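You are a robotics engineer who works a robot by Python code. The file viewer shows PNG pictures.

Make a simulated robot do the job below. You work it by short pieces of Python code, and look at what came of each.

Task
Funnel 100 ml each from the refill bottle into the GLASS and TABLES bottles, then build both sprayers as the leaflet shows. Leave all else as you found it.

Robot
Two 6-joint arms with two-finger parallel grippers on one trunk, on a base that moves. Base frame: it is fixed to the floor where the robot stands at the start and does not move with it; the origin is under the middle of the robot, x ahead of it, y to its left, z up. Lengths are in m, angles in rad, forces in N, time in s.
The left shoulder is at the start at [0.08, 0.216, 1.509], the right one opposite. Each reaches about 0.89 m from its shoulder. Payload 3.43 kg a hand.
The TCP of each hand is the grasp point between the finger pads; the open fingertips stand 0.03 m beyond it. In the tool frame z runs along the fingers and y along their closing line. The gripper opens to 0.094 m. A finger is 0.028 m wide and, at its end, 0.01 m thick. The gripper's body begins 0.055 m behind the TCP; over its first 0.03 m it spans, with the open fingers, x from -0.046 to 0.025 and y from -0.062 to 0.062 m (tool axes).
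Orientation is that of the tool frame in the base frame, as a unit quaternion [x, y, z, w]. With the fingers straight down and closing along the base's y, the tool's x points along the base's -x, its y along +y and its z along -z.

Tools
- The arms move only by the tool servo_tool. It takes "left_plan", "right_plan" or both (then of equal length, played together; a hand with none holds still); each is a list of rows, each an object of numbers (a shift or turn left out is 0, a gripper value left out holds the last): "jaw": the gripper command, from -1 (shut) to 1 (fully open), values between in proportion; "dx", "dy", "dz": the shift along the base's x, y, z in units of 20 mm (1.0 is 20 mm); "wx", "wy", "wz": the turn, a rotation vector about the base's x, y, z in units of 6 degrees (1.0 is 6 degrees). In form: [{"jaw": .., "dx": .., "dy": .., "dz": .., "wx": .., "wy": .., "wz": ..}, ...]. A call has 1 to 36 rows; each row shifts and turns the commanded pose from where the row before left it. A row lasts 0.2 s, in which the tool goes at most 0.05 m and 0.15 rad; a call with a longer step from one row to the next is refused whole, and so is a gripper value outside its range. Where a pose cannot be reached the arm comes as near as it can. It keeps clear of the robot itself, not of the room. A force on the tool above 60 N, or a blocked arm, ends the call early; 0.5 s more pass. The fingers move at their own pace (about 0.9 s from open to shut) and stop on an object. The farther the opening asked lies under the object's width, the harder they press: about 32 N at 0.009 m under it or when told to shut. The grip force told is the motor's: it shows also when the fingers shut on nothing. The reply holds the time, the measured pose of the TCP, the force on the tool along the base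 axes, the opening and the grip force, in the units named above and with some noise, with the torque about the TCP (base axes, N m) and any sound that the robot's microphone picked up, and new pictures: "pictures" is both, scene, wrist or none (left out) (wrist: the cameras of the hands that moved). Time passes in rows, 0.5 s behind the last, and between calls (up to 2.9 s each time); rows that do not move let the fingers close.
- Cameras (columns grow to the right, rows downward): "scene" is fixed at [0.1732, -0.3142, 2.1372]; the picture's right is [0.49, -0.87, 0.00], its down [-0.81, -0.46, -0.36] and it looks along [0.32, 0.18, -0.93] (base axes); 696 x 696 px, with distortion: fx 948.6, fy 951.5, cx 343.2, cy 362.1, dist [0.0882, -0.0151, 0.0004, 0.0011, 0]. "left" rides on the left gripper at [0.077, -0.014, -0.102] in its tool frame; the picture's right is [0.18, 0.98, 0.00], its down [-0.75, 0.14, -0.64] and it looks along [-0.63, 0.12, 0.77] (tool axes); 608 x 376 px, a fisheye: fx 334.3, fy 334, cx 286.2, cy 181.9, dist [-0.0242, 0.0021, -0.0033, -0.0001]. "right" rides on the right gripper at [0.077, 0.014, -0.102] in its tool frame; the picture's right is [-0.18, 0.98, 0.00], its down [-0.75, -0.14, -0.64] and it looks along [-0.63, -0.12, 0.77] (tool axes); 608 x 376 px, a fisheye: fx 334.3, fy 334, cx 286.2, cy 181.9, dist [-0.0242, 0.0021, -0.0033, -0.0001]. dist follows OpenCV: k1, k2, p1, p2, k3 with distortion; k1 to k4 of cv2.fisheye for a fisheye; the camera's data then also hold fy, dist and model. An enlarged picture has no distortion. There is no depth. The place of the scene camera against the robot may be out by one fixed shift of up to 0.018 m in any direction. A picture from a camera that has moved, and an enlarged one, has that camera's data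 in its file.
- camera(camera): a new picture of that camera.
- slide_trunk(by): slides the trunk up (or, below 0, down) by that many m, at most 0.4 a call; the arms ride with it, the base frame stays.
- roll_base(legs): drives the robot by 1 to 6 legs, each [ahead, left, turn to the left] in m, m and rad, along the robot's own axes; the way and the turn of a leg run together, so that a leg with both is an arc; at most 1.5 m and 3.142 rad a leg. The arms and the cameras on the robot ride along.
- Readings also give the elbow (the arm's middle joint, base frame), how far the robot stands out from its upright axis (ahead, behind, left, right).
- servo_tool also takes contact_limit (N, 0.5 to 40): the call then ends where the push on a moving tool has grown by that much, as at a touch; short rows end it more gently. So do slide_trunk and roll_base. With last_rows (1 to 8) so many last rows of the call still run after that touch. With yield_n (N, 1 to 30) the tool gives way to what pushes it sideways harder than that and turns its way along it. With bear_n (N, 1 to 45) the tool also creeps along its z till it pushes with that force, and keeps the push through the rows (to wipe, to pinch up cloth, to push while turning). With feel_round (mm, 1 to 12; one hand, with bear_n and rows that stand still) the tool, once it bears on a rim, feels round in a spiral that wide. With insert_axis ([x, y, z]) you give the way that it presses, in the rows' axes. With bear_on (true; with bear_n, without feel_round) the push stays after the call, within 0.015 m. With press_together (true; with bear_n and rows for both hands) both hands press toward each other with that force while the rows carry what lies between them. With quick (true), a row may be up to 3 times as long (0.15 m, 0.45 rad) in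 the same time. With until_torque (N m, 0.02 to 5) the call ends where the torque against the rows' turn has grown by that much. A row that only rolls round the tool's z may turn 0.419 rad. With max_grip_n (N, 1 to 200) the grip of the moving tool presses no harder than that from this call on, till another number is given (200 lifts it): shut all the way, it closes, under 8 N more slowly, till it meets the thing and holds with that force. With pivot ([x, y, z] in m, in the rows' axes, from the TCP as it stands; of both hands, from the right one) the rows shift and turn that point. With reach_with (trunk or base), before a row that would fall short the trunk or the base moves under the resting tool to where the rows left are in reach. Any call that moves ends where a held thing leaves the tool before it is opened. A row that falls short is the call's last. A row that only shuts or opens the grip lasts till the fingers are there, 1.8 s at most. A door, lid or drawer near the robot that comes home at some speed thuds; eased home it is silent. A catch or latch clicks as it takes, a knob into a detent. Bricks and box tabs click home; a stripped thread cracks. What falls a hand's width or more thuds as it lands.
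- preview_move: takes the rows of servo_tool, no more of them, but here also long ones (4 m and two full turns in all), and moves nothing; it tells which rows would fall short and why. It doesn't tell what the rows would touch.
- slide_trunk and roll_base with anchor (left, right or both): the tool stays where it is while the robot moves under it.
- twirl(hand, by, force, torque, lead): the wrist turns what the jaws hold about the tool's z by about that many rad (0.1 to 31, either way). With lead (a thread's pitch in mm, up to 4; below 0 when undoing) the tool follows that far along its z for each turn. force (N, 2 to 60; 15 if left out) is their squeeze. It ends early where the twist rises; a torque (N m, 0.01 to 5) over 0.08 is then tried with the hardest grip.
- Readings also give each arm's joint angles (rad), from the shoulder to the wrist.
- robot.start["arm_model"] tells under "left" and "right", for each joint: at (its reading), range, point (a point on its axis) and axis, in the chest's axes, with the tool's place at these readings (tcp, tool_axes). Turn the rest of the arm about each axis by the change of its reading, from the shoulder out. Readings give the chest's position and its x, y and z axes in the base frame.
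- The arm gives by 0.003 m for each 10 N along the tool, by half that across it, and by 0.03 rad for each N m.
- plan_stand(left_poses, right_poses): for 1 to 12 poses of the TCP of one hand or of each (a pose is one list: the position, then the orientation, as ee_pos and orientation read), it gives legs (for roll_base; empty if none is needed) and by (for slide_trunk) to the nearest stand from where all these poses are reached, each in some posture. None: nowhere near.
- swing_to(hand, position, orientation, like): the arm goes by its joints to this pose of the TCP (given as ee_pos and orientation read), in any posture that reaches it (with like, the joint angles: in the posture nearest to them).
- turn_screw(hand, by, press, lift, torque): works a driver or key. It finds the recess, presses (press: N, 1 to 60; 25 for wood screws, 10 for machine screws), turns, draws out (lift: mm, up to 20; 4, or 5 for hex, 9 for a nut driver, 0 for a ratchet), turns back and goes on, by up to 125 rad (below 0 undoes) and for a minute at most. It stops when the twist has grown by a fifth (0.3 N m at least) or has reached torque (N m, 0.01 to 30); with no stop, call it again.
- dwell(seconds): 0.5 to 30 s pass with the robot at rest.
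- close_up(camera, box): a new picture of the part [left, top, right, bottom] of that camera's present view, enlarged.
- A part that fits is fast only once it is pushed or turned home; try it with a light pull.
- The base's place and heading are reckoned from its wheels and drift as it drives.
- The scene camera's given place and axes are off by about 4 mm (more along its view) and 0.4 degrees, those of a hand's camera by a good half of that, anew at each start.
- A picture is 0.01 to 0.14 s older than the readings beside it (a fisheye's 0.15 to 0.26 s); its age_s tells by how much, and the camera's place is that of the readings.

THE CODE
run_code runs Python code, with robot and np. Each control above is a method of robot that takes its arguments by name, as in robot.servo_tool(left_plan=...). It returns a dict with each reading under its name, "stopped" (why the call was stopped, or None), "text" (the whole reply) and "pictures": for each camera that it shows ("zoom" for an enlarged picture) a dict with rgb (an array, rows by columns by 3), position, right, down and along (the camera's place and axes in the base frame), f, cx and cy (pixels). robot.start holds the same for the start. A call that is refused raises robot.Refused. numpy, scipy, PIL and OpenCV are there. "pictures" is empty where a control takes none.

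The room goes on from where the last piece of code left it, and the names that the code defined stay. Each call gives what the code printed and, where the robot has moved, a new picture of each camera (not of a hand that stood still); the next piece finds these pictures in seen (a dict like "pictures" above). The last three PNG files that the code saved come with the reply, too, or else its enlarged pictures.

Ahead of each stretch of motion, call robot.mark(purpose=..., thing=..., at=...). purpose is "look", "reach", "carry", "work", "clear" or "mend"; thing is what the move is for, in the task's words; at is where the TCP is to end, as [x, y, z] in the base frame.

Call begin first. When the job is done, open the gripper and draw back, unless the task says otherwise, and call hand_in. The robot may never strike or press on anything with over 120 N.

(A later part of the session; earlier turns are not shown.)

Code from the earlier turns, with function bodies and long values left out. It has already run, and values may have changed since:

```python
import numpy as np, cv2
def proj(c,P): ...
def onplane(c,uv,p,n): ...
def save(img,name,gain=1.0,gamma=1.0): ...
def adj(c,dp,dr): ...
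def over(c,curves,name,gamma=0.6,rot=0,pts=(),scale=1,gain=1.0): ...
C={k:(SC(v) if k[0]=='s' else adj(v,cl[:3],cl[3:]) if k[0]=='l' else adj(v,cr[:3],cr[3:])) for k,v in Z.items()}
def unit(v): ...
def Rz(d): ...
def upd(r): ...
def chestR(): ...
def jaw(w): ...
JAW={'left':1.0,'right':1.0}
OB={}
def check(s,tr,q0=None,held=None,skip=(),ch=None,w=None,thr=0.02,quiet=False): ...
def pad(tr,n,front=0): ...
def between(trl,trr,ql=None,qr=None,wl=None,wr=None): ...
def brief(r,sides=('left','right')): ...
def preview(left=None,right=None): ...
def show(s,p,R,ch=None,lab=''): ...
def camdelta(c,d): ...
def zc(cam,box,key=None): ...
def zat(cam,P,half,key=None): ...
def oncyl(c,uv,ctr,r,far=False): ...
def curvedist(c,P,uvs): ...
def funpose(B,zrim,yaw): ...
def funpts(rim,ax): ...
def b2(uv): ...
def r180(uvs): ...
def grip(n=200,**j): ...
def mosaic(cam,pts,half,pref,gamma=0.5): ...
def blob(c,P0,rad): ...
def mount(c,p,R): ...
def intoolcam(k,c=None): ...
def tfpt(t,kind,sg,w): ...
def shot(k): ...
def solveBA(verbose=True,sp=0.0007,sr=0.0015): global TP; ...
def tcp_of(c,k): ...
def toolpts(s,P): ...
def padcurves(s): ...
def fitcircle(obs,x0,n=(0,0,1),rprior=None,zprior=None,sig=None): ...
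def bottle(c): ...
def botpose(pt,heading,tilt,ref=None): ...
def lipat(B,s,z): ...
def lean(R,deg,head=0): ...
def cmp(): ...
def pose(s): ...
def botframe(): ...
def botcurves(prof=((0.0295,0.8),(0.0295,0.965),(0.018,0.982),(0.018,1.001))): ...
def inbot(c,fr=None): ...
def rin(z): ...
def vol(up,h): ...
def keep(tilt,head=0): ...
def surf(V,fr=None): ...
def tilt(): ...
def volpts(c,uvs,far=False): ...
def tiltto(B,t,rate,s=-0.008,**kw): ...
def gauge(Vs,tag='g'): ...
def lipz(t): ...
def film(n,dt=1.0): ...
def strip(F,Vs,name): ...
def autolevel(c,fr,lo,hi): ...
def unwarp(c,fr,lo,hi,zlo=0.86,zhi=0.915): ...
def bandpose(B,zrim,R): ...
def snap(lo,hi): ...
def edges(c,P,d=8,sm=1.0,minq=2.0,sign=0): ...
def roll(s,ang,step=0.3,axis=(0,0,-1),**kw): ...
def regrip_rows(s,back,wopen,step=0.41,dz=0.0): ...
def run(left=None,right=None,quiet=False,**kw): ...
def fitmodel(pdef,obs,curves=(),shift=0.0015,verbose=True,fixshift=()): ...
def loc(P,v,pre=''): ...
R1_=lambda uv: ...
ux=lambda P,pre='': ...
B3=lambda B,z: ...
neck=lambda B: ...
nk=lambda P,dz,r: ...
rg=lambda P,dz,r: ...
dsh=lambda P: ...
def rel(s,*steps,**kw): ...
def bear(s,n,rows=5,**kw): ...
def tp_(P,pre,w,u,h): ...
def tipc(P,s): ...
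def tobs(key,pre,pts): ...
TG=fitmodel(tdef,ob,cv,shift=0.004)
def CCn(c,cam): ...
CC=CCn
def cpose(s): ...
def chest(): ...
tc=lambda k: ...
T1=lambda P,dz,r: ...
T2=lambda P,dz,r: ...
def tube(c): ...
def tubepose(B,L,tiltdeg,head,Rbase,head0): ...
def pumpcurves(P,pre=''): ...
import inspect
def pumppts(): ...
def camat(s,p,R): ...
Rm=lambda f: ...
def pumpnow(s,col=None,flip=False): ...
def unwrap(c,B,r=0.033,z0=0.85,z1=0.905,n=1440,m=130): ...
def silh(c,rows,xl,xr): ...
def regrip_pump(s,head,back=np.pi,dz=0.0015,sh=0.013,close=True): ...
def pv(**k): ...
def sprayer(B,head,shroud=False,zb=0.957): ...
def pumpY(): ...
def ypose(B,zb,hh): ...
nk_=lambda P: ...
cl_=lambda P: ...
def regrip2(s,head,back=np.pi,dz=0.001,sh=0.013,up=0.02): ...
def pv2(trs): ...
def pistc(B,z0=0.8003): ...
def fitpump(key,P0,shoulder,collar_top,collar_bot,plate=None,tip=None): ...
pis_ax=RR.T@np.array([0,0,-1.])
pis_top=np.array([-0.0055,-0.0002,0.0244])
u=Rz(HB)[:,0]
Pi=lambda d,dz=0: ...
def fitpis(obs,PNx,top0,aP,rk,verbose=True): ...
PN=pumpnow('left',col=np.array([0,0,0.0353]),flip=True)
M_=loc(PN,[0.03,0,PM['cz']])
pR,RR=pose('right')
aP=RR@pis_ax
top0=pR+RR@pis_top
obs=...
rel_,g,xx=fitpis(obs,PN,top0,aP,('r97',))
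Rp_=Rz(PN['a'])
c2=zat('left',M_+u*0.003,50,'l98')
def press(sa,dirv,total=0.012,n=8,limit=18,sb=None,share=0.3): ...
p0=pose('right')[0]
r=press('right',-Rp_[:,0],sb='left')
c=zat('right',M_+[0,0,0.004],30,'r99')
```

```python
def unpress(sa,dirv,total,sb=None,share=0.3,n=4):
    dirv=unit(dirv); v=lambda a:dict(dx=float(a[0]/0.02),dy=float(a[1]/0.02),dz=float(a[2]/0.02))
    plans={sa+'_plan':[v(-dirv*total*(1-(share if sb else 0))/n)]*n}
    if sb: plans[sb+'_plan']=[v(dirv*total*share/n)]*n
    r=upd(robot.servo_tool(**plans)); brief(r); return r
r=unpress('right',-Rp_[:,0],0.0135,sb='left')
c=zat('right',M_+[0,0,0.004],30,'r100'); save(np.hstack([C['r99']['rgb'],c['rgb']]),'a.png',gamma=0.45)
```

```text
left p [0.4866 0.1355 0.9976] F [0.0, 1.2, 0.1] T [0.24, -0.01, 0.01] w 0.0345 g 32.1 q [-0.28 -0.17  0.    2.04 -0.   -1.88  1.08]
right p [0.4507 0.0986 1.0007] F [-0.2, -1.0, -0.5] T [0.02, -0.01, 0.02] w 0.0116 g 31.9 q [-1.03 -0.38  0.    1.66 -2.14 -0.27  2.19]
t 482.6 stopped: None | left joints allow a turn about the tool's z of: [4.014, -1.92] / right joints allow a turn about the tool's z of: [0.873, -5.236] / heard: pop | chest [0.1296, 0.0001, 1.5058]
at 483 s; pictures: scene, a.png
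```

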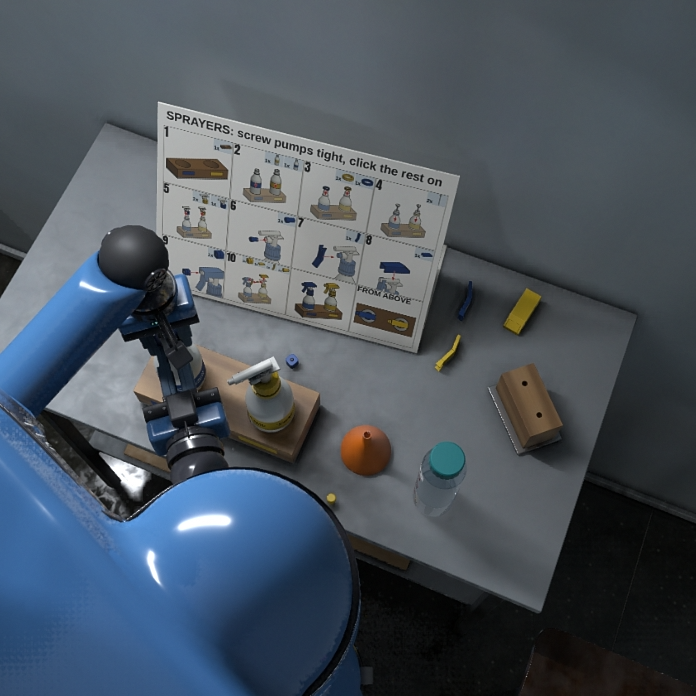

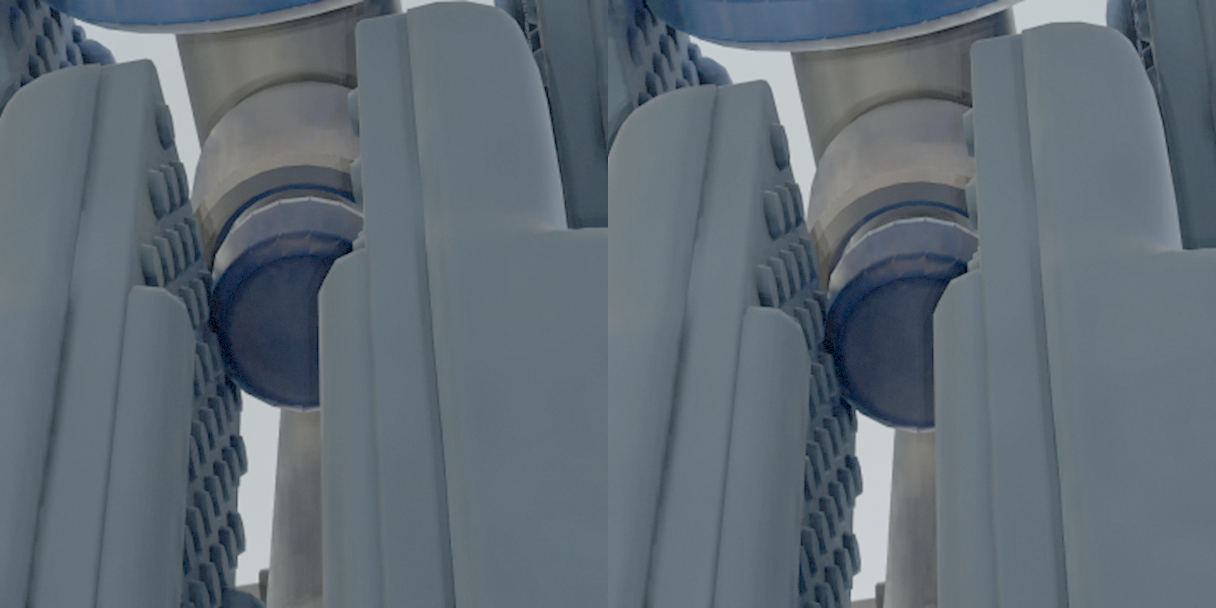

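```python
robot.mark(purpose='work',thing='blue piston',at=pose('right')[0].tolist())
ax=-Rp_[:,0]
r=upd(robot.servo_tool(right_plan=[dict(dx=float(-ax[0]*0.125),dy=float(-ax[1]*0.125))]*2)); brief(r)
r=upd(robot.servo_tool(right_plan=[dict(dx=float(ax[0]*0.125),dy=float(ax[1]*0.125))]*2)); brief(r)
r=press('right',ax,total=0.007,n=5,limit=18,sb='left'); print(r['heard'] if 'heard' in r else None)
c=zat('right',M_+[0,0,0.004],30,'r101'); save(np.hstack([C['r100']['rgb'],c['rgb']]),'a.png',gamma=0.45)
```

```text
left p [0.4866 0.1353 0.9976] F [-0.2, 0.5, 1.1] T [0.24, 0.01, -0.01] w 0.0345 g 31.8 q [-0.28 -0.17  0.    2.04 -0.   -1.88  1.08]
right p [0.4466 0.0941 0.9992] F [0.6, -1.5, 0.4] T [0.04, 0.0, -0.03] w 0.0116 g 32.0 q [-1.04 -0.39  0.    1.66 -2.14 -0.28  2.2 ]
t 483.2 stopped: None | right joints allow a turn about the tool's z of: [0.873, -5.236] | chest [0.1295, 0.0, 1.5058]
left p [0.4867 0.1355 0.9976] F [-1.0, 1.9, 1.5] T [0.19, -0.01, -0.01] w 0.0345 g 31.7 q [-0.28 -0.17  0.    2.04 -0.   -1.88  1.08]
right p [0.4486 0.0955 1.0002] F [0.5, -0.2, -0.3] T [0.04, -0.01, -0.04] w 0.0116 g 31.9 q [-1.04 -0.38  0.    1.66 -2.13 -0.28  2.18]
t 483.8 stopped: None | right joints allow a turn about the tool's z of: [0.873, -5.236] | chest [0.1297, 0.0002, 1.5058]
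left p [0.4887 0.1344 0.9961] F [4.0, 8.5, 1.8] T [0.29, 0.08, -0.06] w 0.0345 g 31.7 q [-0.28 -0.17  0.    2.04 -0.   -1.88  1.09]
right p [0.4505 0.0979 0.9998] F [-5.8, -7.4, 1.9] T [0.06, -0.07, -0.09] w 0.0116 g 32.3 q [-1.03 -0.37  0.    1.65 -2.15 -0.27  2.2 ]
t 484.9 stopped: None | left joints allow a turn about the tool's z of: [4.014, -1.92] / right joints allow a turn about the tool's z of: [0.873, -5.236] | chest [0.1307, -0.0011, 1.5041]
None
at 485 s; pictures: scene, a.png
```

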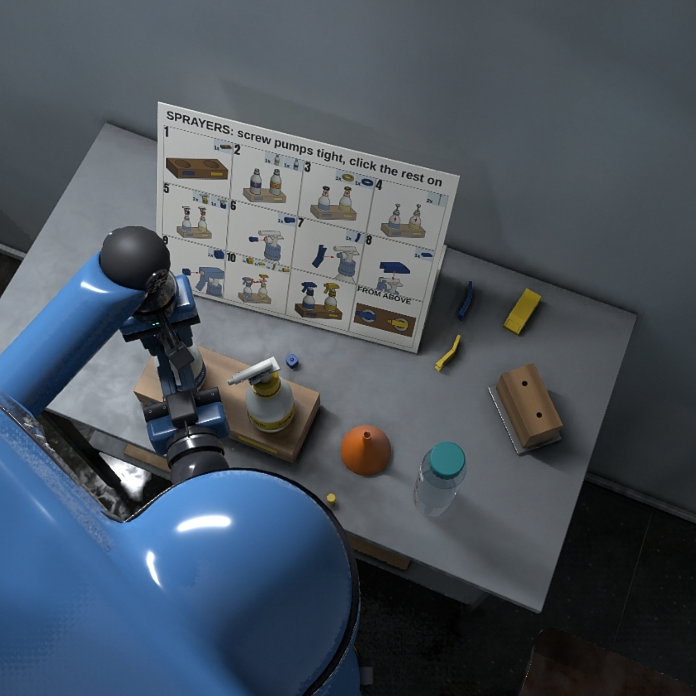

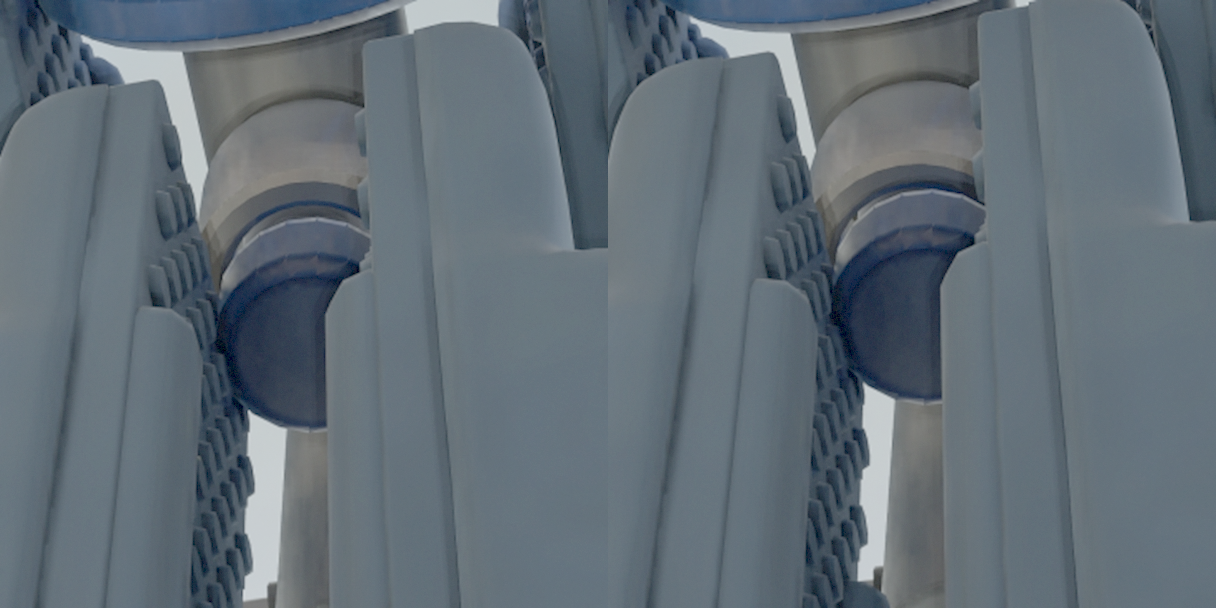

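```python
r=press('right',ax,total=0.003,n=3,limit=18,sb='left'); print(r.get('heard')); PT_=0.010
if not r.get('heard'):
    r=press('right',ax,total=0.003,n=3,limit=18,sb='left'); print(r.get('heard')); PT_=0.013
c=zat('right',M_+[0,0,0.004],30,'r102'); save(np.hstack([C['r101']['rgb'],c['rgb']]),'a.png',gamma=0.45)
```

```text
left p [0.4883 0.1348 0.9961] F [9.5, 8.4, 1.5] T [0.21, 0.13, 0.05] w 0.0345 g 32.3 q [-0.28 -0.17  0.    2.04 -0.   -1.88  1.09]
right p [0.4503 0.0982 0.9998] F [-9.0, -6.4, 0.7] T [0.05, -0.07, 0.06] w 0.0116 g 31.6 q [-1.03 -0.37  0.    1.65 -2.15 -0.27  2.2 ]
t 485.8 stopped: None | left joints allow a turn about the tool's z of: [4.014, -1.92] / right joints allow a turn about the tool's z of: [0.873, -5.236] | chest [0.1308, -0.0012, 1.5041]
None
left p [0.4865 0.1361 0.9963] F [10.7, 11.9, 2.0] T [0.19, 0.1, 0.02] w 0.0345 g 32.3 q [-0.28 -0.17  0.    2.04 -0.   -1.87  1.09]
right p [0.4507 0.0986 0.9994] F [-11.7, -10.9, 4.3] T [0.06, -0.18, -0.11] w 0.0116 g 32.2 q [-1.04 -0.37  0.    1.65 -2.15 -0.28  2.2 ]
t 486.7 stopped: None | left joints allow a turn about the tool's z of: [4.014, -1.92] / right joints allow a turn about the tool's z of: [0.873, -5.236] / heard: snap | chest [0.1307, -0.0012, 1.5041]
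snap
at 487 s; pictures: scene, a.png
```

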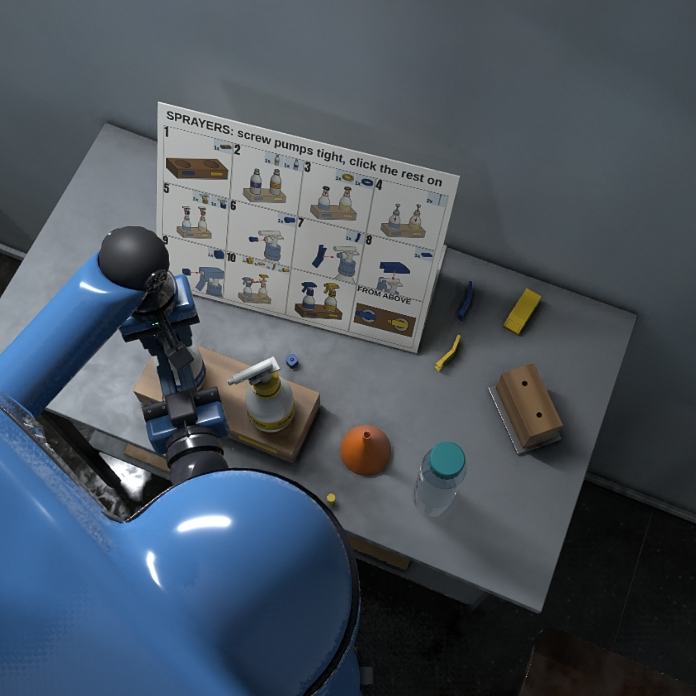

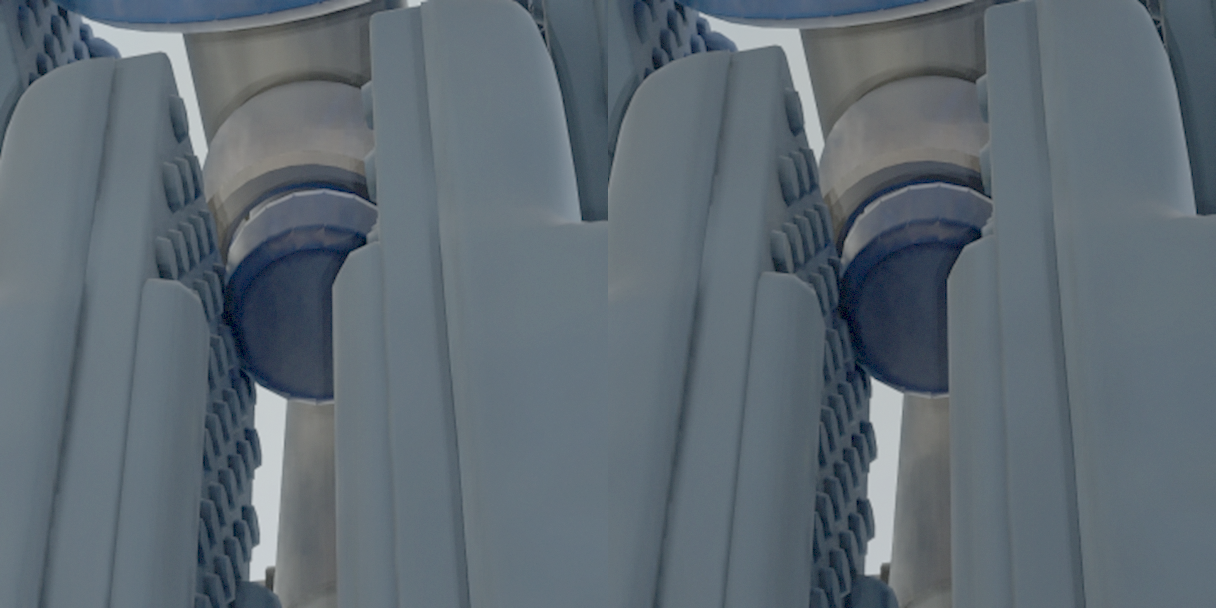

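```python
r=press('right',ax,total=0.004,n=3,limit=18,sb='left'); print(r.get('heard'))
cA=zat('right',M_+[0,0,0.004],30,'r103')
r=unpress('right',ax,0.012,sb='left',n=6); print(r.get('heard'))
c=zat('right',M_+[0,0,0.004],30,'r104'); save(np.hstack([cA['rgb'],c['rgb']]),'a.png',gamma=0.45)
```

```text
left p [0.4882 0.1366 0.9961] F [14.1, 19.1, 0.1] T [0.32, 0.02, 0.01] w 0.0345 g 32.3 q [-0.29 -0.17  0.    2.04 -0.01 -1.87  1.09]
right p [0.4523 0.099  1.0001] F [-13.2, -16.0, 5.3] T [0.19, -0.19, -0.07] w 0.0116 g 31.8 q [-1.04 -0.37  0.    1.65 -2.11 -0.28  2.16]
t 487.6 stopped: None | left joints allow a turn about the tool's z of: [4.014, -1.92] / right joints allow a turn about the tool's z of: [0.873, -5.236] / heard: pop | chest [0.1309, -0.001, 1.5041]
pop
left p [0.4874 0.1355 0.9963] F [2.1, 4.6, 0.2] T [0.38, -0.14, 0.02] w 0.0345 g 32.6 q [-0.29 -0.17  0.    2.05 -0.01 -1.87  1.09]
right p [0.451  0.099  1.0011] F [-2.2, -2.7, 0.9] T [0.05, -0.04, -0.04] w 0.0116 g 31.5 q [-1.04 -0.37  0.    1.66 -2.11 -0.27  2.16]
t 489.1 stopped: None | left joints allow a turn about the tool's z of: [4.014, -1.92] / right joints allow a turn about the tool's z of: [0.873, -5.236] | chest [0.1309, -0.0002, 1.506]
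None
at 489 s; pictures: scene, a.png
```

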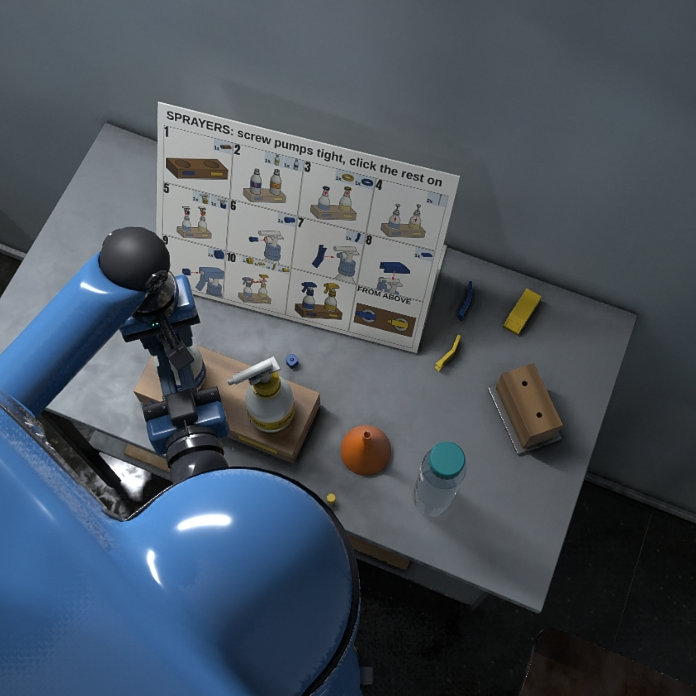

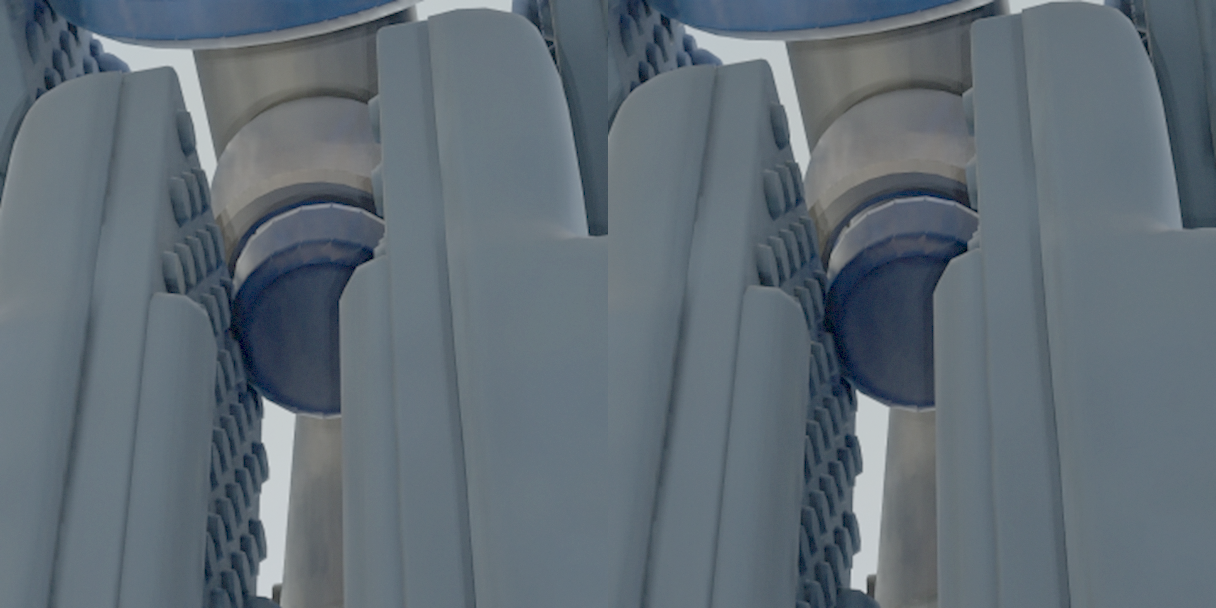

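```python
V=lambda a,**k:dict(dx=float(a[0]/0.02),dy=float(a[1]/0.02),dz=float(a[2]/0.02),**k)
robot.mark(purpose='mend',thing='blue piston',at=pose('right')[0].tolist())
r=upd(robot.servo_tool(right_plan=[V(-ax*0.0033),V(-ax*0.0033),{},V(ax*0.0023),V(ax*0.0022),{}],left_plan=[V(ax*0.0007)]+[{}]*5)); brief(r)
r=upd(robot.servo_tool(right_plan=[dict(jaw=jaw(0.019)),{},V(-ax*0.005),V(-ax*0.005),{},dict(jaw=-1.0)],max_grip_n=200)); JAW['right']=-1.0; brief(r)
c=zat('right',M_+[0,0,0.004],45,'r105'); save(c['rgb'],'a.png',gamma=0.45)
c2=zat('left',M_+u*0.003,50,'l105'); save(c2['rgb'],'b.png',gamma=0.4)
```

```text
left p [0.488  0.1355 0.9965] F [-0.5, 2.7, 0.8] T [0.08, -0.03, -0.04] w 0.0345 g 32.2 q [-0.28 -0.17  0.    2.05  0.   -1.88  1.08]
right p [0.4498 0.0982 0.9998] F [1.0, -1.5, -0.3] T [-0.05, 0.0, -0.07] w 0.0116 g 32.7 q [-1.04 -0.38  0.    1.66 -2.09 -0.28  2.14]
t 490.5 stopped: None | left joints allow a turn about the tool's z of: [4.014, -1.92] / right joints allow a turn about the tool's z of: [0.873, -5.236] | chest [0.1309, -0.0003, 1.506]
left p [0.488  0.1352 0.9965] F [0.0, 0.6, 0.9] T [0.14, -0.05, 0.01] w 0.0345 g 32.4 q [-0.28 -0.17  0.    2.05  0.   -1.88  1.08]
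right p [0.4424 0.0903 0.9996] F [0.4, 0.5, 0.3] T [0.0, -0.01, 0.01] w 0.0 g 22.0 q [-1.06 -0.4   0.    1.67 -2.09 -0.3   2.15]
t 492.8 stopped: None | right joints allow a turn about the tool's z of: [0.873, -5.236] | chest [0.1308, -0.0004, 1.506]
at 493 s; pictures: scene, right, a.png, b.png
```

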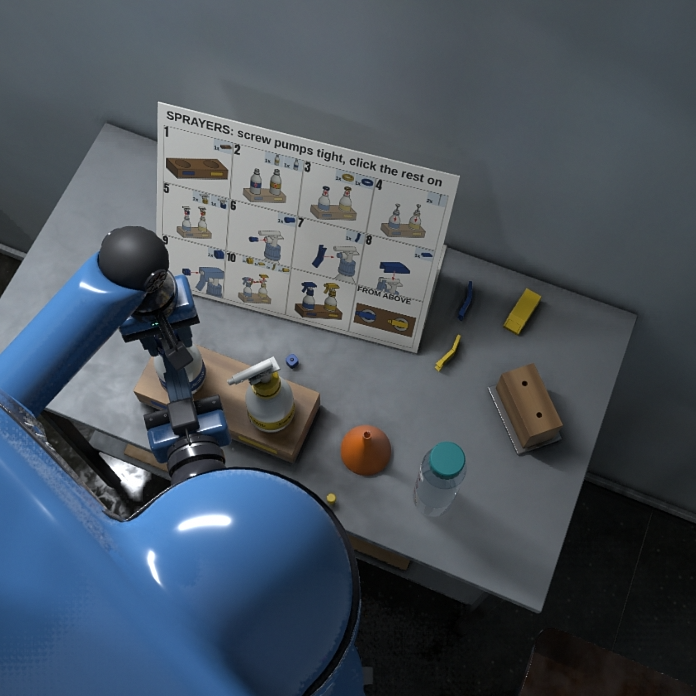

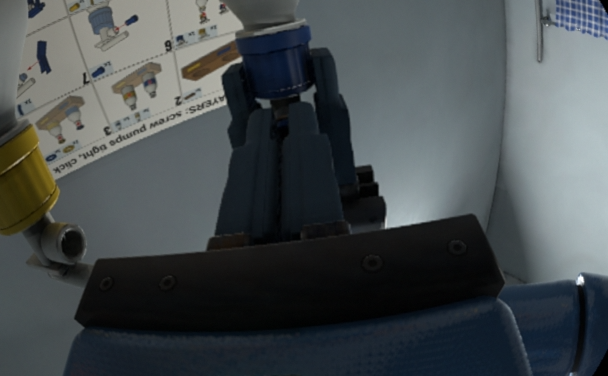

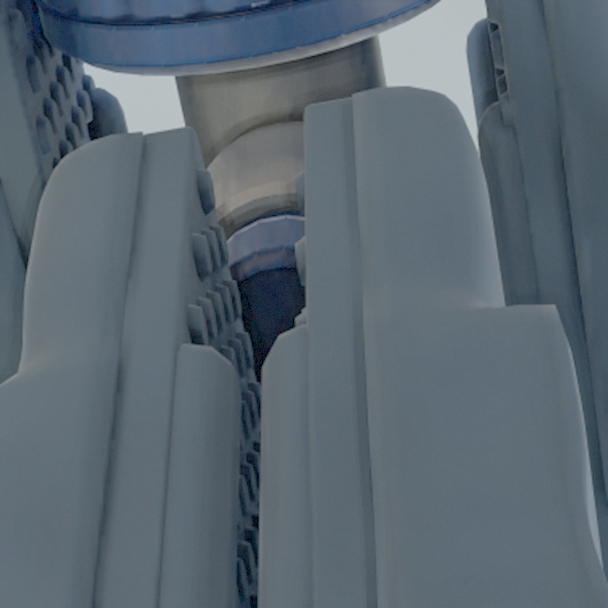

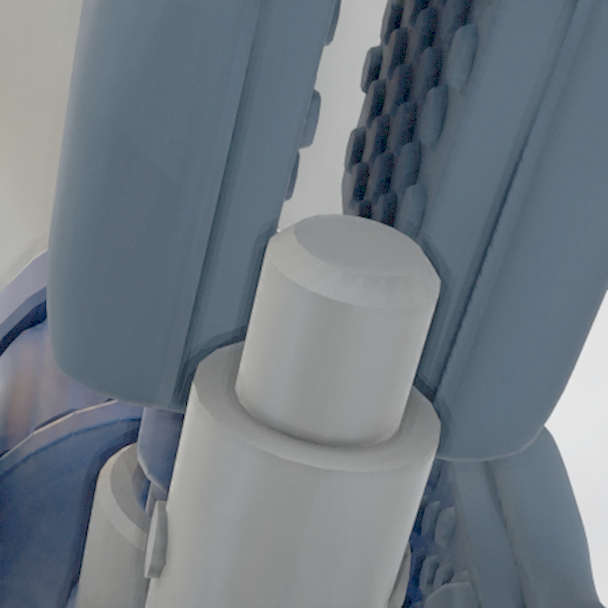

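```python
robot.mark(purpose='work',thing='blue piston',at=(pose('right')[0]+ax*0.006).tolist())
p0=pose('right')[0]
r=upd(robot.servo_tool(right_plan=[V(ax*0.003)]*3,contact_limit=4)); brief(r); print('moved',np.round(Rp_.T@(pose('right')[0]-p0)*1000,1))
PT_=0.0
for tot in (0.009,0.002,0.002,0.002):
    r=press('right',ax,total=tot,n=max(1,int(tot/0.0015)),limit=22,sb='left'); PT_+=tot
    if r.get('heard') or r['stopped']: break
print(PT_,r.get('heard'))
c=zat('right',M_+[0,0,0.004],45,'r106'); save(c['rgb'],'a.png',gamma=0.45)
```

```text
left p [0.4884 0.1357 0.9965] F [-0.7, 0.1, 0.6] T [0.06, -0.02, 0.0] w 0.0345 g 32.1 q [-0.28 -0.17  0.    2.05  0.   -1.88  1.08]
right p [0.4453 0.0924 0.9995] F [-0.4, -0.8, 0.6] T [-0.01, -0.01, 0.0] w 0.0 g 21.5 q [-1.05 -0.39  0.    1.67 -2.09 -0.29  2.15]
t 494.0 stopped: stopped in row 3 (right hand): the force on the tool changed by as much as was asked; the commanded pose now lies on the row's line, as far along as the tool got | right joints allow a turn about the tool's z of: [0.873, -5.236] / heard: snap / stopped in row 3 (right hand): the force on the tool changed by as much as was asked; the commanded pose now lies on the row's line, as far along as the tool got | chest [0.1307, -0.0005, 1.506]
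moved [-2.8 -1.  -0.3]
left p [0.487  0.1357 0.9972] F [8.7, 10.0, -0.8] T [0.1, 0.03, 0.01] w 0.0345 g 32.3 q [-0.28 -0.17  0.    2.04  0.   -1.88  1.08]
right p [0.4462 0.0937 1.    ] F [-8.3, -10.5, 2.7] T [0.1, -0.13, -0.03] w 0.0 g 21.3 q [-1.05 -0.39  0.    1.66 -2.1  -0.29  2.16]
t 495.2 stopped: None | left joints allow a turn about the tool's z of: [4.014, -1.92] / right joints allow a turn about the tool's z of: [0.873, -5.236] | chest [0.1295, -0.0005, 1.505]
left p [0.4873 0.1357 0.9972] F [10.0, 15.4, 0.0] T [0.16, 0.02, -0.06] w 0.0345 g 32.0 q [-0.28 -0.17  0.    2.04 -0.   -1.88  1.09]
right p [0.4466 0.0939 1.0001] F [-10.4, -12.4, 3.5] T [0.16, -0.15, -0.04] w 0.0 g 22.0 q [-1.05 -0.39  0.    1.66 -2.1  -0.29  2.16]
t 495.7 stopped: None | left joints allow a turn about the tool's z of: [4.014, -1.92] / right joints allow a turn about the tool's z of: [0.873, -5.236] | chest [0.1296, -0.0003, 1.505]
left p [0.4875 0.1362 0.9973] F [13.5, 14.6, 0.4] T [0.21, 0.0, 0.02] w 0.0345 g 31.9 q [-0.28 -0.17  0.    2.05 -0.01 -1.87  1.09]
right p [0.4457 0.0949 1.0003] F [-13.7, -14.2, 4.1] T [0.15, -0.16, -0.02] w 0.0 g 21.6 q [-1.05 -0.39  0.    1.66 -2.11 -0.29  2.16]
t 496.4 stopped: None | left joints allow a turn about the tool's z of: [4.014, -1.92] / right joints allow a turn about the tool's z of: [0.873, -5.236] | chest [0.1298, -0.0003, 1.505]
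left p [0.4896 0.1351 0.9969] F [15.0, 17.6, -0.1] T [0.35, -0.09, 0.01] w 0.0345 g 32.5 q [-0.29 -0.17  0.    2.04 -0.01 -1.87  1.09]
right p [0.4459 0.0949 1.0003] F [-14.9, -16.1, 4.5] T [0.2, -0.18, -0.03] w 0.0 g 21.7 q [-1.05 -0.39  0.    1.66 -2.11 -0.29  2.16]
t 496.8 stopped: None | left joints allow a turn about the tool's z of: [4.014, -1.92] / right joints allow a turn about the tool's z of: [0.873, -5.236] | chest [0.1298, -0.0003, 1.505]
0.015 None
at 497 s; pictures: scene, right, a.png
```

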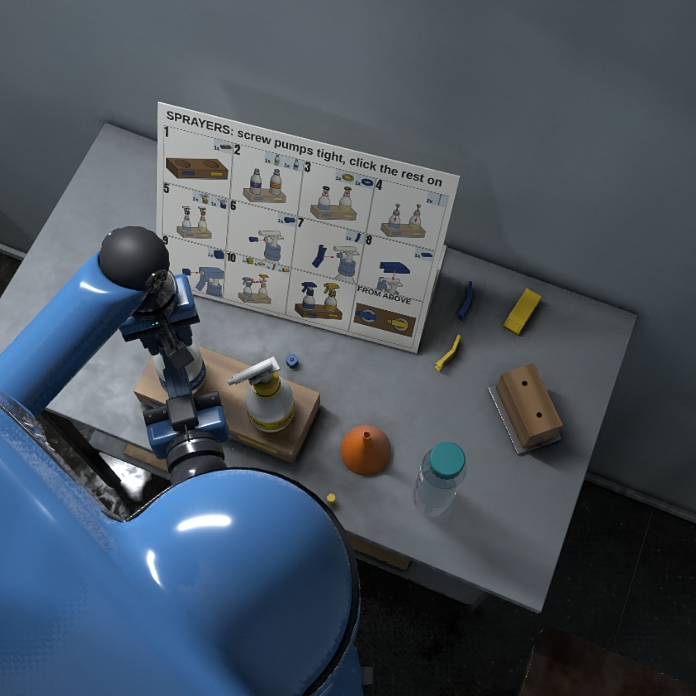

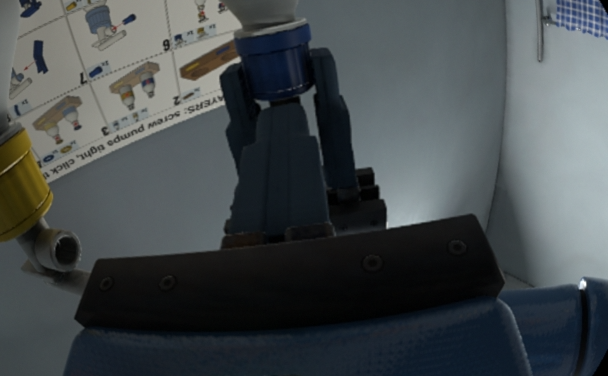

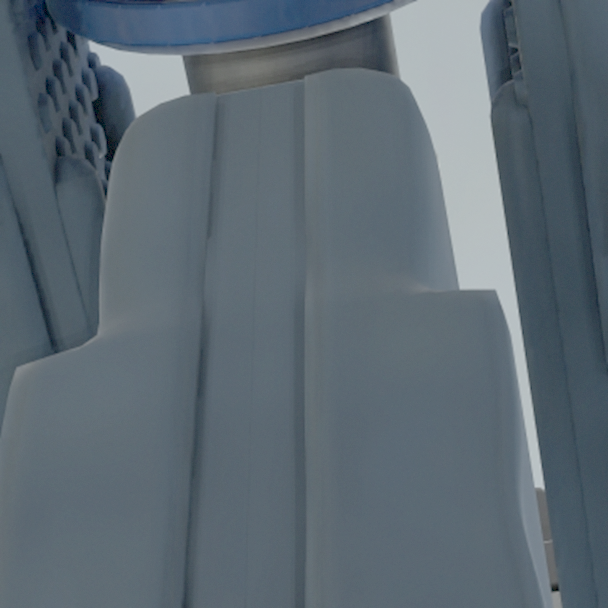

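```python
r=unpress('right',ax,0.0155,sb='left',n=5); print(r.get('heard'))
r=upd(robot.servo_tool(right_plan=[V(-ax*0.001,jaw=jaw(0.018)),{},{},V(ax*0.003),V(ax*0.003),{}])); brief(r,('right',))
r=grip(n=2.5,right=-1)
r=upd(robot.servo_tool(right_plan=[V(-ax*0.001)]*3+[{},{}])); brief(r); print(r.get('heard'),r.get('right_mean force'))
c=zat('right',M_+[0,0,0.004],45,'r107'); save(c['rgb'],'a.png',gamma=0.45)
```

```text
left p [0.4883 0.136  0.997 ] F [1.3, 1.4, 1.0] T [0.22, -0.19, 0.01] w 0.0345 g 32.0 q [-0.28 -0.17  0.    2.05 -0.   -1.87  1.08]
right p [0.4445 0.0926 0.9994] F [-0.4, 0.0, -0.4] T [0.03, 0.01, 0.0] w 0.0 g 22.1 q [-1.05 -0.39  0.    1.67 -2.1  -0.29  2.15]
t 498.1 stopped: None | left joints allow a turn about the tool's z of: [4.014, -1.92] / right joints allow a turn about the tool's z of: [0.873, -5.236] | chest [0.1304, -0.002, 1.5057]
None
right p [0.4476 0.0963 0.9991] F [0.1, -0.8, 0.1] T [0.0, 0.02, 0.01] w 0.0176 g 0.1 q [-1.04 -0.38  0.    1.66 -2.1  -0.28  2.15]
t 500.0 stopped: None | right joints allow a turn about the tool's z of: [0.873, -5.236] | chest [0.1305, -0.0018, 1.5057]
right p [0.4476 0.0959 0.9991] F [0.4, -0.7, 0.7] T [0.05, 0.03, 0.01] w 0.0122 g 3.6 q [-1.04 -0.38  0.    1.66 -2.11 -0.28  2.16]
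t 501.8 stopped: None | right joints allow a turn about the tool's z of: [0.873, -5.236] | chest [0.1303, -0.002, 1.5057]
left p [0.4881 0.1359 0.9969] F [0.5, 0.7, -0.2] T [0.12, -0.09, -0.01] w 0.0345 g 31.8 q [-0.28 -0.17  0.    2.05  0.   -1.88  1.08]
right p [0.4466 0.093  0.9995] F [0.5, 0.0, 0.5] T [0.01, -0.01, 0.0] w 0.0122 g 4.5 q [-1.05 -0.39  0.    1.67 -2.1  -0.29  2.15]
t 502.9 stopped: None | right joints allow a turn about the tool's z of: [0.873, -5.236] / heard: pop | chest [0.1304, -0.0021, 1.5057]
pop [0.45, -0.2, 0.36]
at 503 s; pictures: scene, right, a.png
```

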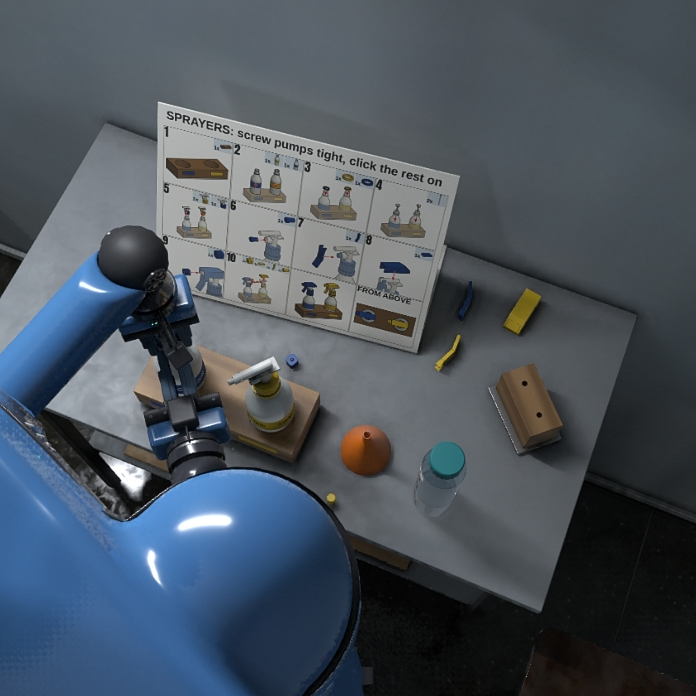

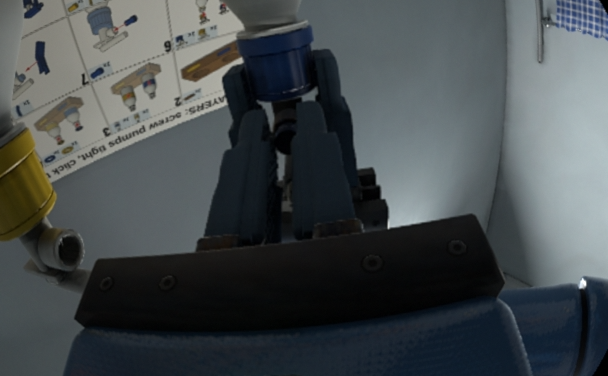

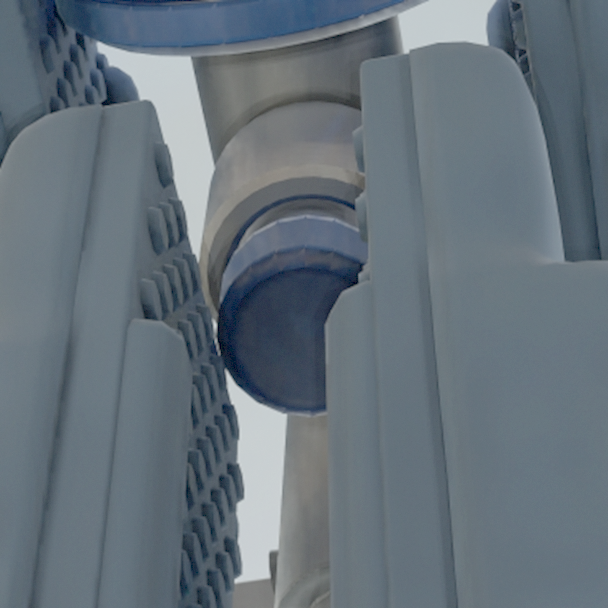

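```python
robot.mark(purpose='mend',thing='blue piston',at=pose('right')[0].tolist())
r=upd(robot.servo_tool(right_plan=[V(-ax*0.0025),{},V(ax*0.002),V(ax*0.002)]));
def axf(r,s='right'):
    f=r.get(s+'_mean force') or r[s+'_force']; return round(float(-np.array(f)@ax),2)
tot=0
for i in range(7):
    r=upd(robot.servo_tool(right_plan=[V(ax*0.001),{},{},{}])); tot+=1
    print(tot,'push N',axf(r),'left',axf(r,'left'),r.get('heard'),r['right_width'],r['right_gripper_force'])
    if r.get('heard'): break
c=zat('right',M_+[0,0,0.004],45,'r108'); save(c['rgb'],'a.png',gamma=0.45)
```

```text
1 push N 1.68 left -2.39 snap 0.0122 3.9
at 505 s; pictures: scene, a.png
```

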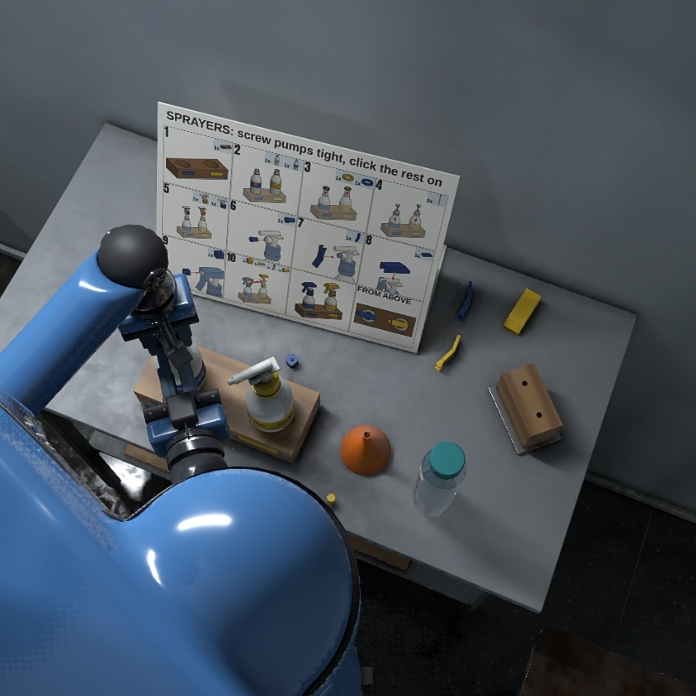

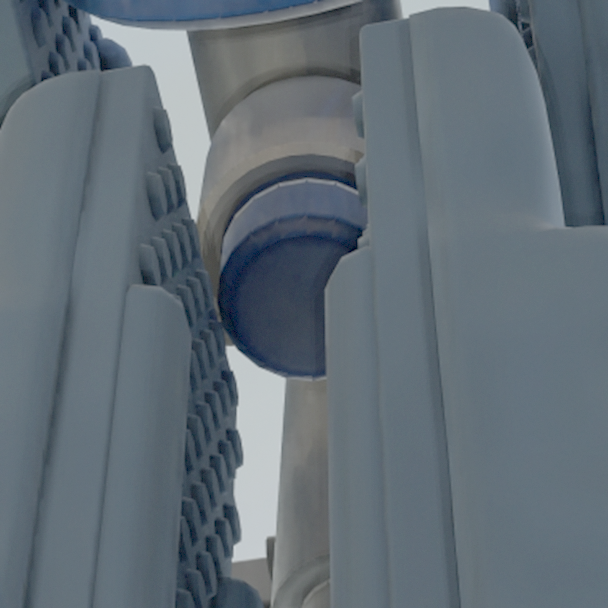

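```python
robot.mark(purpose='work',thing='blue piston',at=pose('right')[0].tolist())
for d in (0.0014,0.0006):
    r=upd(robot.servo_tool(right_plan=[V(-ax*d/2),V(-ax*d/2),{},{},{},{}]))
    print(d,'push N',axf(r),'left',axf(r,'left'),r.get('heard'))
    if r.get('heard') or axf(r)<-0.8: break
c=zat('right',M_+[0,0,0.004],45,'r109'); save(c['rgb'],'a.png',gamma=0.45)
```

```text
0.0014 push N -1.34 left 0.49 None
at 507 s; pictures: scene, a.png
```

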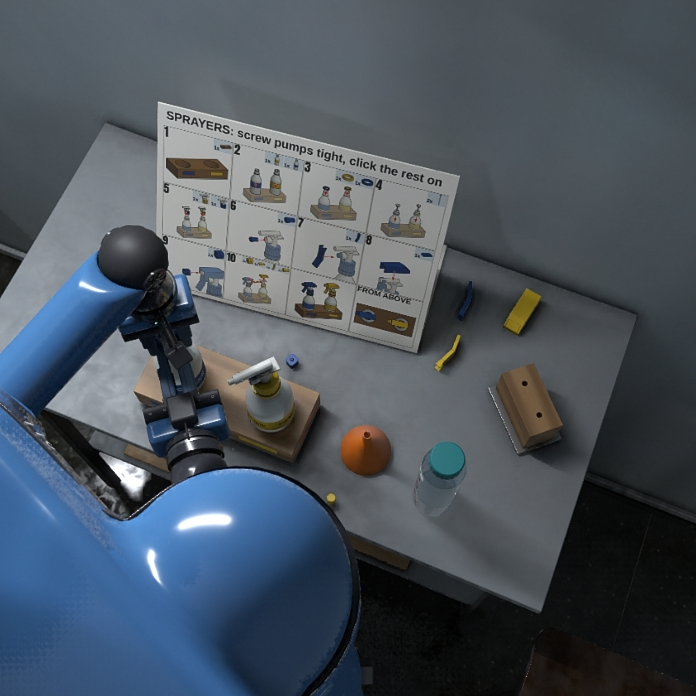

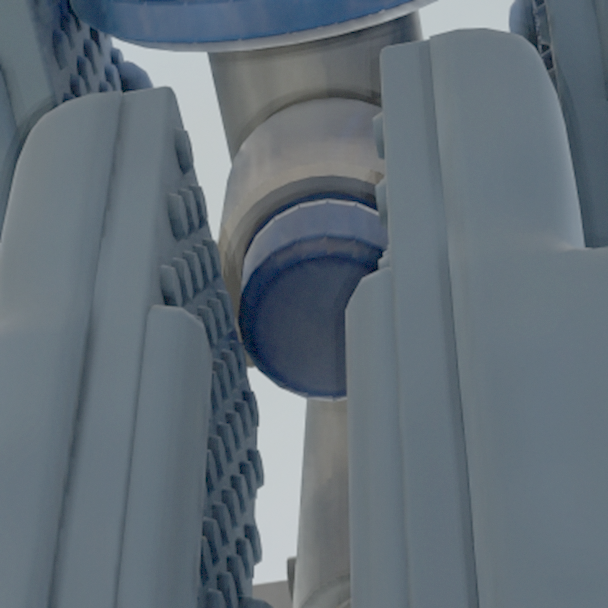

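```python
robot.mark(purpose='clear',thing='blue piston',at=pose('right')[0].tolist())
r=upd(robot.servo_tool(right_plan=[dict(jaw=jaw(0.02))])); JAW['right']=jaw(0.02); brief(r,('right',))
print(TG); 
def showob(f,ind=0):
    nl=inspect.getclosurevars(f).nonlocals
    if 'fs' in nl:
        for g_ in nl['fs']: showob(g_)
    else: print({k:np.round(v,4).tolist() for k,v in nl.items()})
showob(OB['leaflet']); showob(OB['holder'])
s_=zc('scene',[390,165,560,385],'s110'); save(s_['rgb'],'a.png',gamma=0.55)
s2_=zc('scene',[425,275,535,385],'s111'); save(s2_['rgb'],'b.png',gamma=0.5)
```

```text
right p [0.4481 0.0954 1.0003] F [0.3, -0.7, 0.3] T [-0.02, 0.02, 0.0] w 0.0194 g 0.0 q [-1.04 -0.39  0.    1.67 -2.09 -0.28  2.15]
t 509.0 stopped: None | right joints allow a turn about the tool's z of: [0.873, -5.236] | chest [0.1303, -0.002, 1.5057]
{'x': np.float64(0.6889262477845864), 'y': np.float64(-0.176281442930282), 'z': np.float64(0.8003009953850234), 'a': np.float64(-15.039483455709613), 'bx': np.float64(0.7789260484107808), 'by': np.float64(-0.16911801785336977), 'bz': np.float64(0.8003160393995399), 'ba': np.float64(2.276178266377944), 'W': np.float64(0.01724520038105014), 'e': np.float64(0.004381310455347457), 't': np.float64(0.0024629910574120355), 'l1': np.float64(0.012649317804027818), 'l2': np.float64(0.035001239258439516), 'tu': np.float64(0.009851579345320686), 'tw': np.float64(0.059657452203085444), 'ang': np.float64(24.91799563389772), 'et': np.float64(0.002)}
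{'R': [[0.229, 0.4762, 0.849], [-0.9734, 0.112, 0.1998], [0.0, 0.8722, -0.4892]], 'c': [0.7277, 0.0835, 0.9308], 'half': [0.2176, 0.154, 0.01]}
{'R': [[0.7997, 0.6004, 0.0], [-0.6004, 0.7997, -0.0], [-0.0, 0.0, 1.0]], 'c': [0.6865, -0.3215, 0.835], 'half': [0.026, 0.056, 0.036]}
at 509 s; pictures: scene, right, a.png, b.png
```

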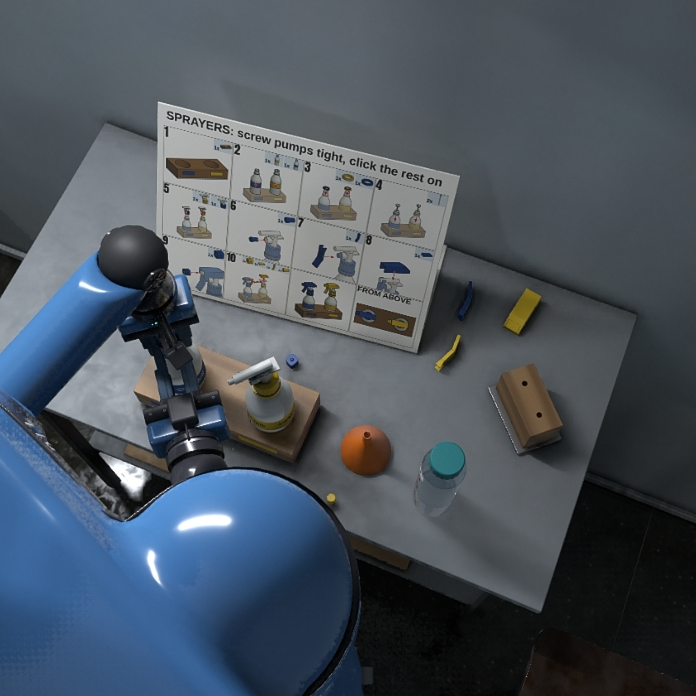

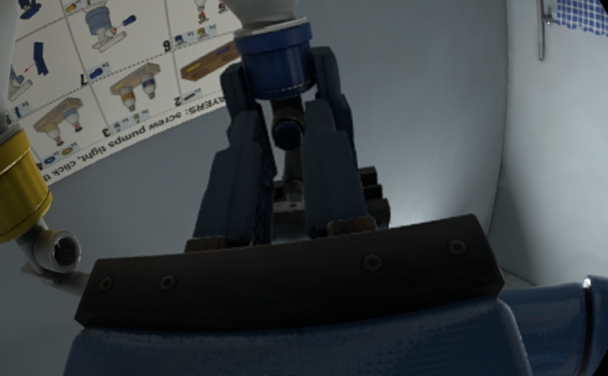

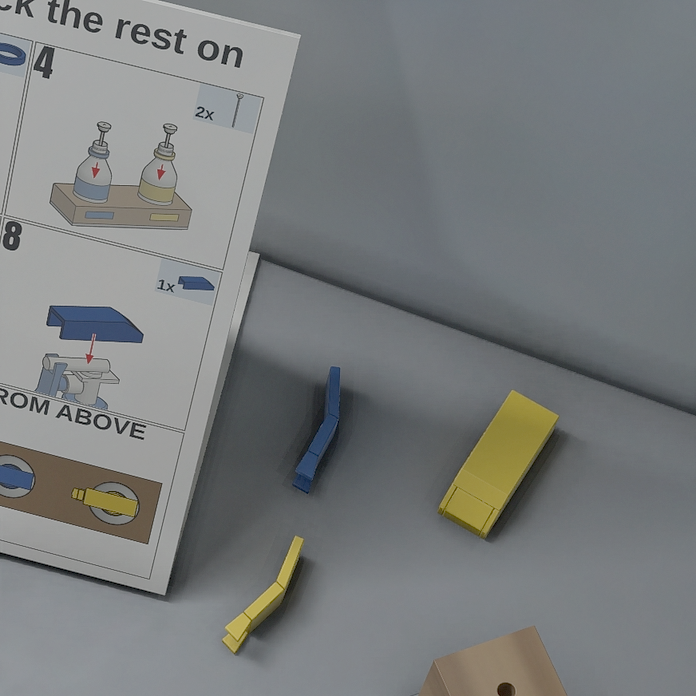

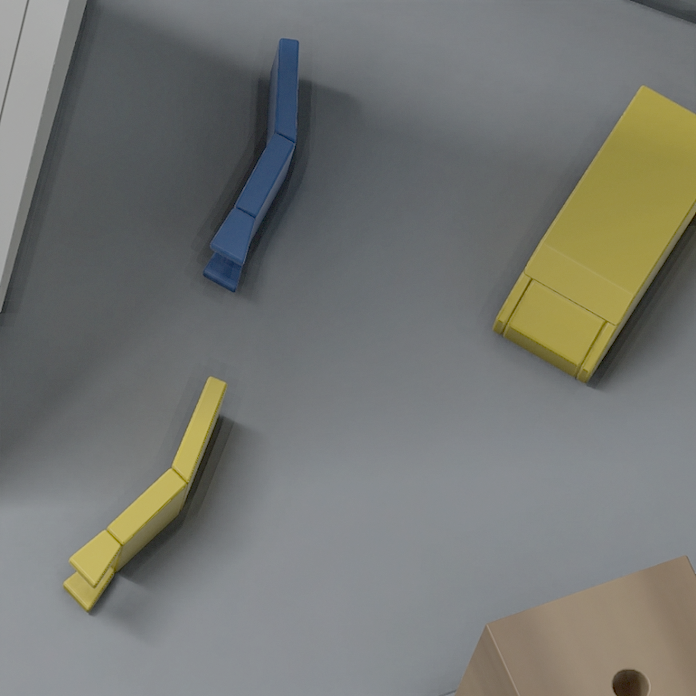

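```python
LR=np.array([[0.229, 0.4762, 0.849], [-0.9734, 0.112, 0.1998], [0.0, 0.8722, -0.4892]]); LC=np.array([0.7277, 0.0835, 0.9308])
def rect(cam,uv_center,half,key,mm=0.055,N=700):
    c=zc(cam,[uv_center[0]-half,uv_center[1]-half,uv_center[0]+half,uv_center[1]+half],key)
    H,Wd=c['rgb'].shape[:2]; o=onplane(c,(Wd/2,H/2),LC,LR[:,2]); t=np.linspace(-mm,mm,N)
    P=o+t[None,:,None]*LR[:,0]-t[:,None,None]*LR[:,1]
    uv=proj(c,P.reshape(-1,3)).reshape(N,N,2).astype(np.float32)
    return cv2.remap(c['rgb'],uv[...,0],uv[...,1],cv2.INTER_CUBIC)
ims=[rect('scene',uv,50,'s_p%d'%i,0.05,640) for i,uv in enumerate([(332,258),(392,272),(200,275)])]
save(np.hstack(ims),'a.png',gamma=0.7)
full=CC(robot.camera(camera='right')['pictures']['right'],'right'); save(full['rgb'],'b.png',gamma=0.6)
```

```text
at 509 s; pictures: a.png, b.png
```

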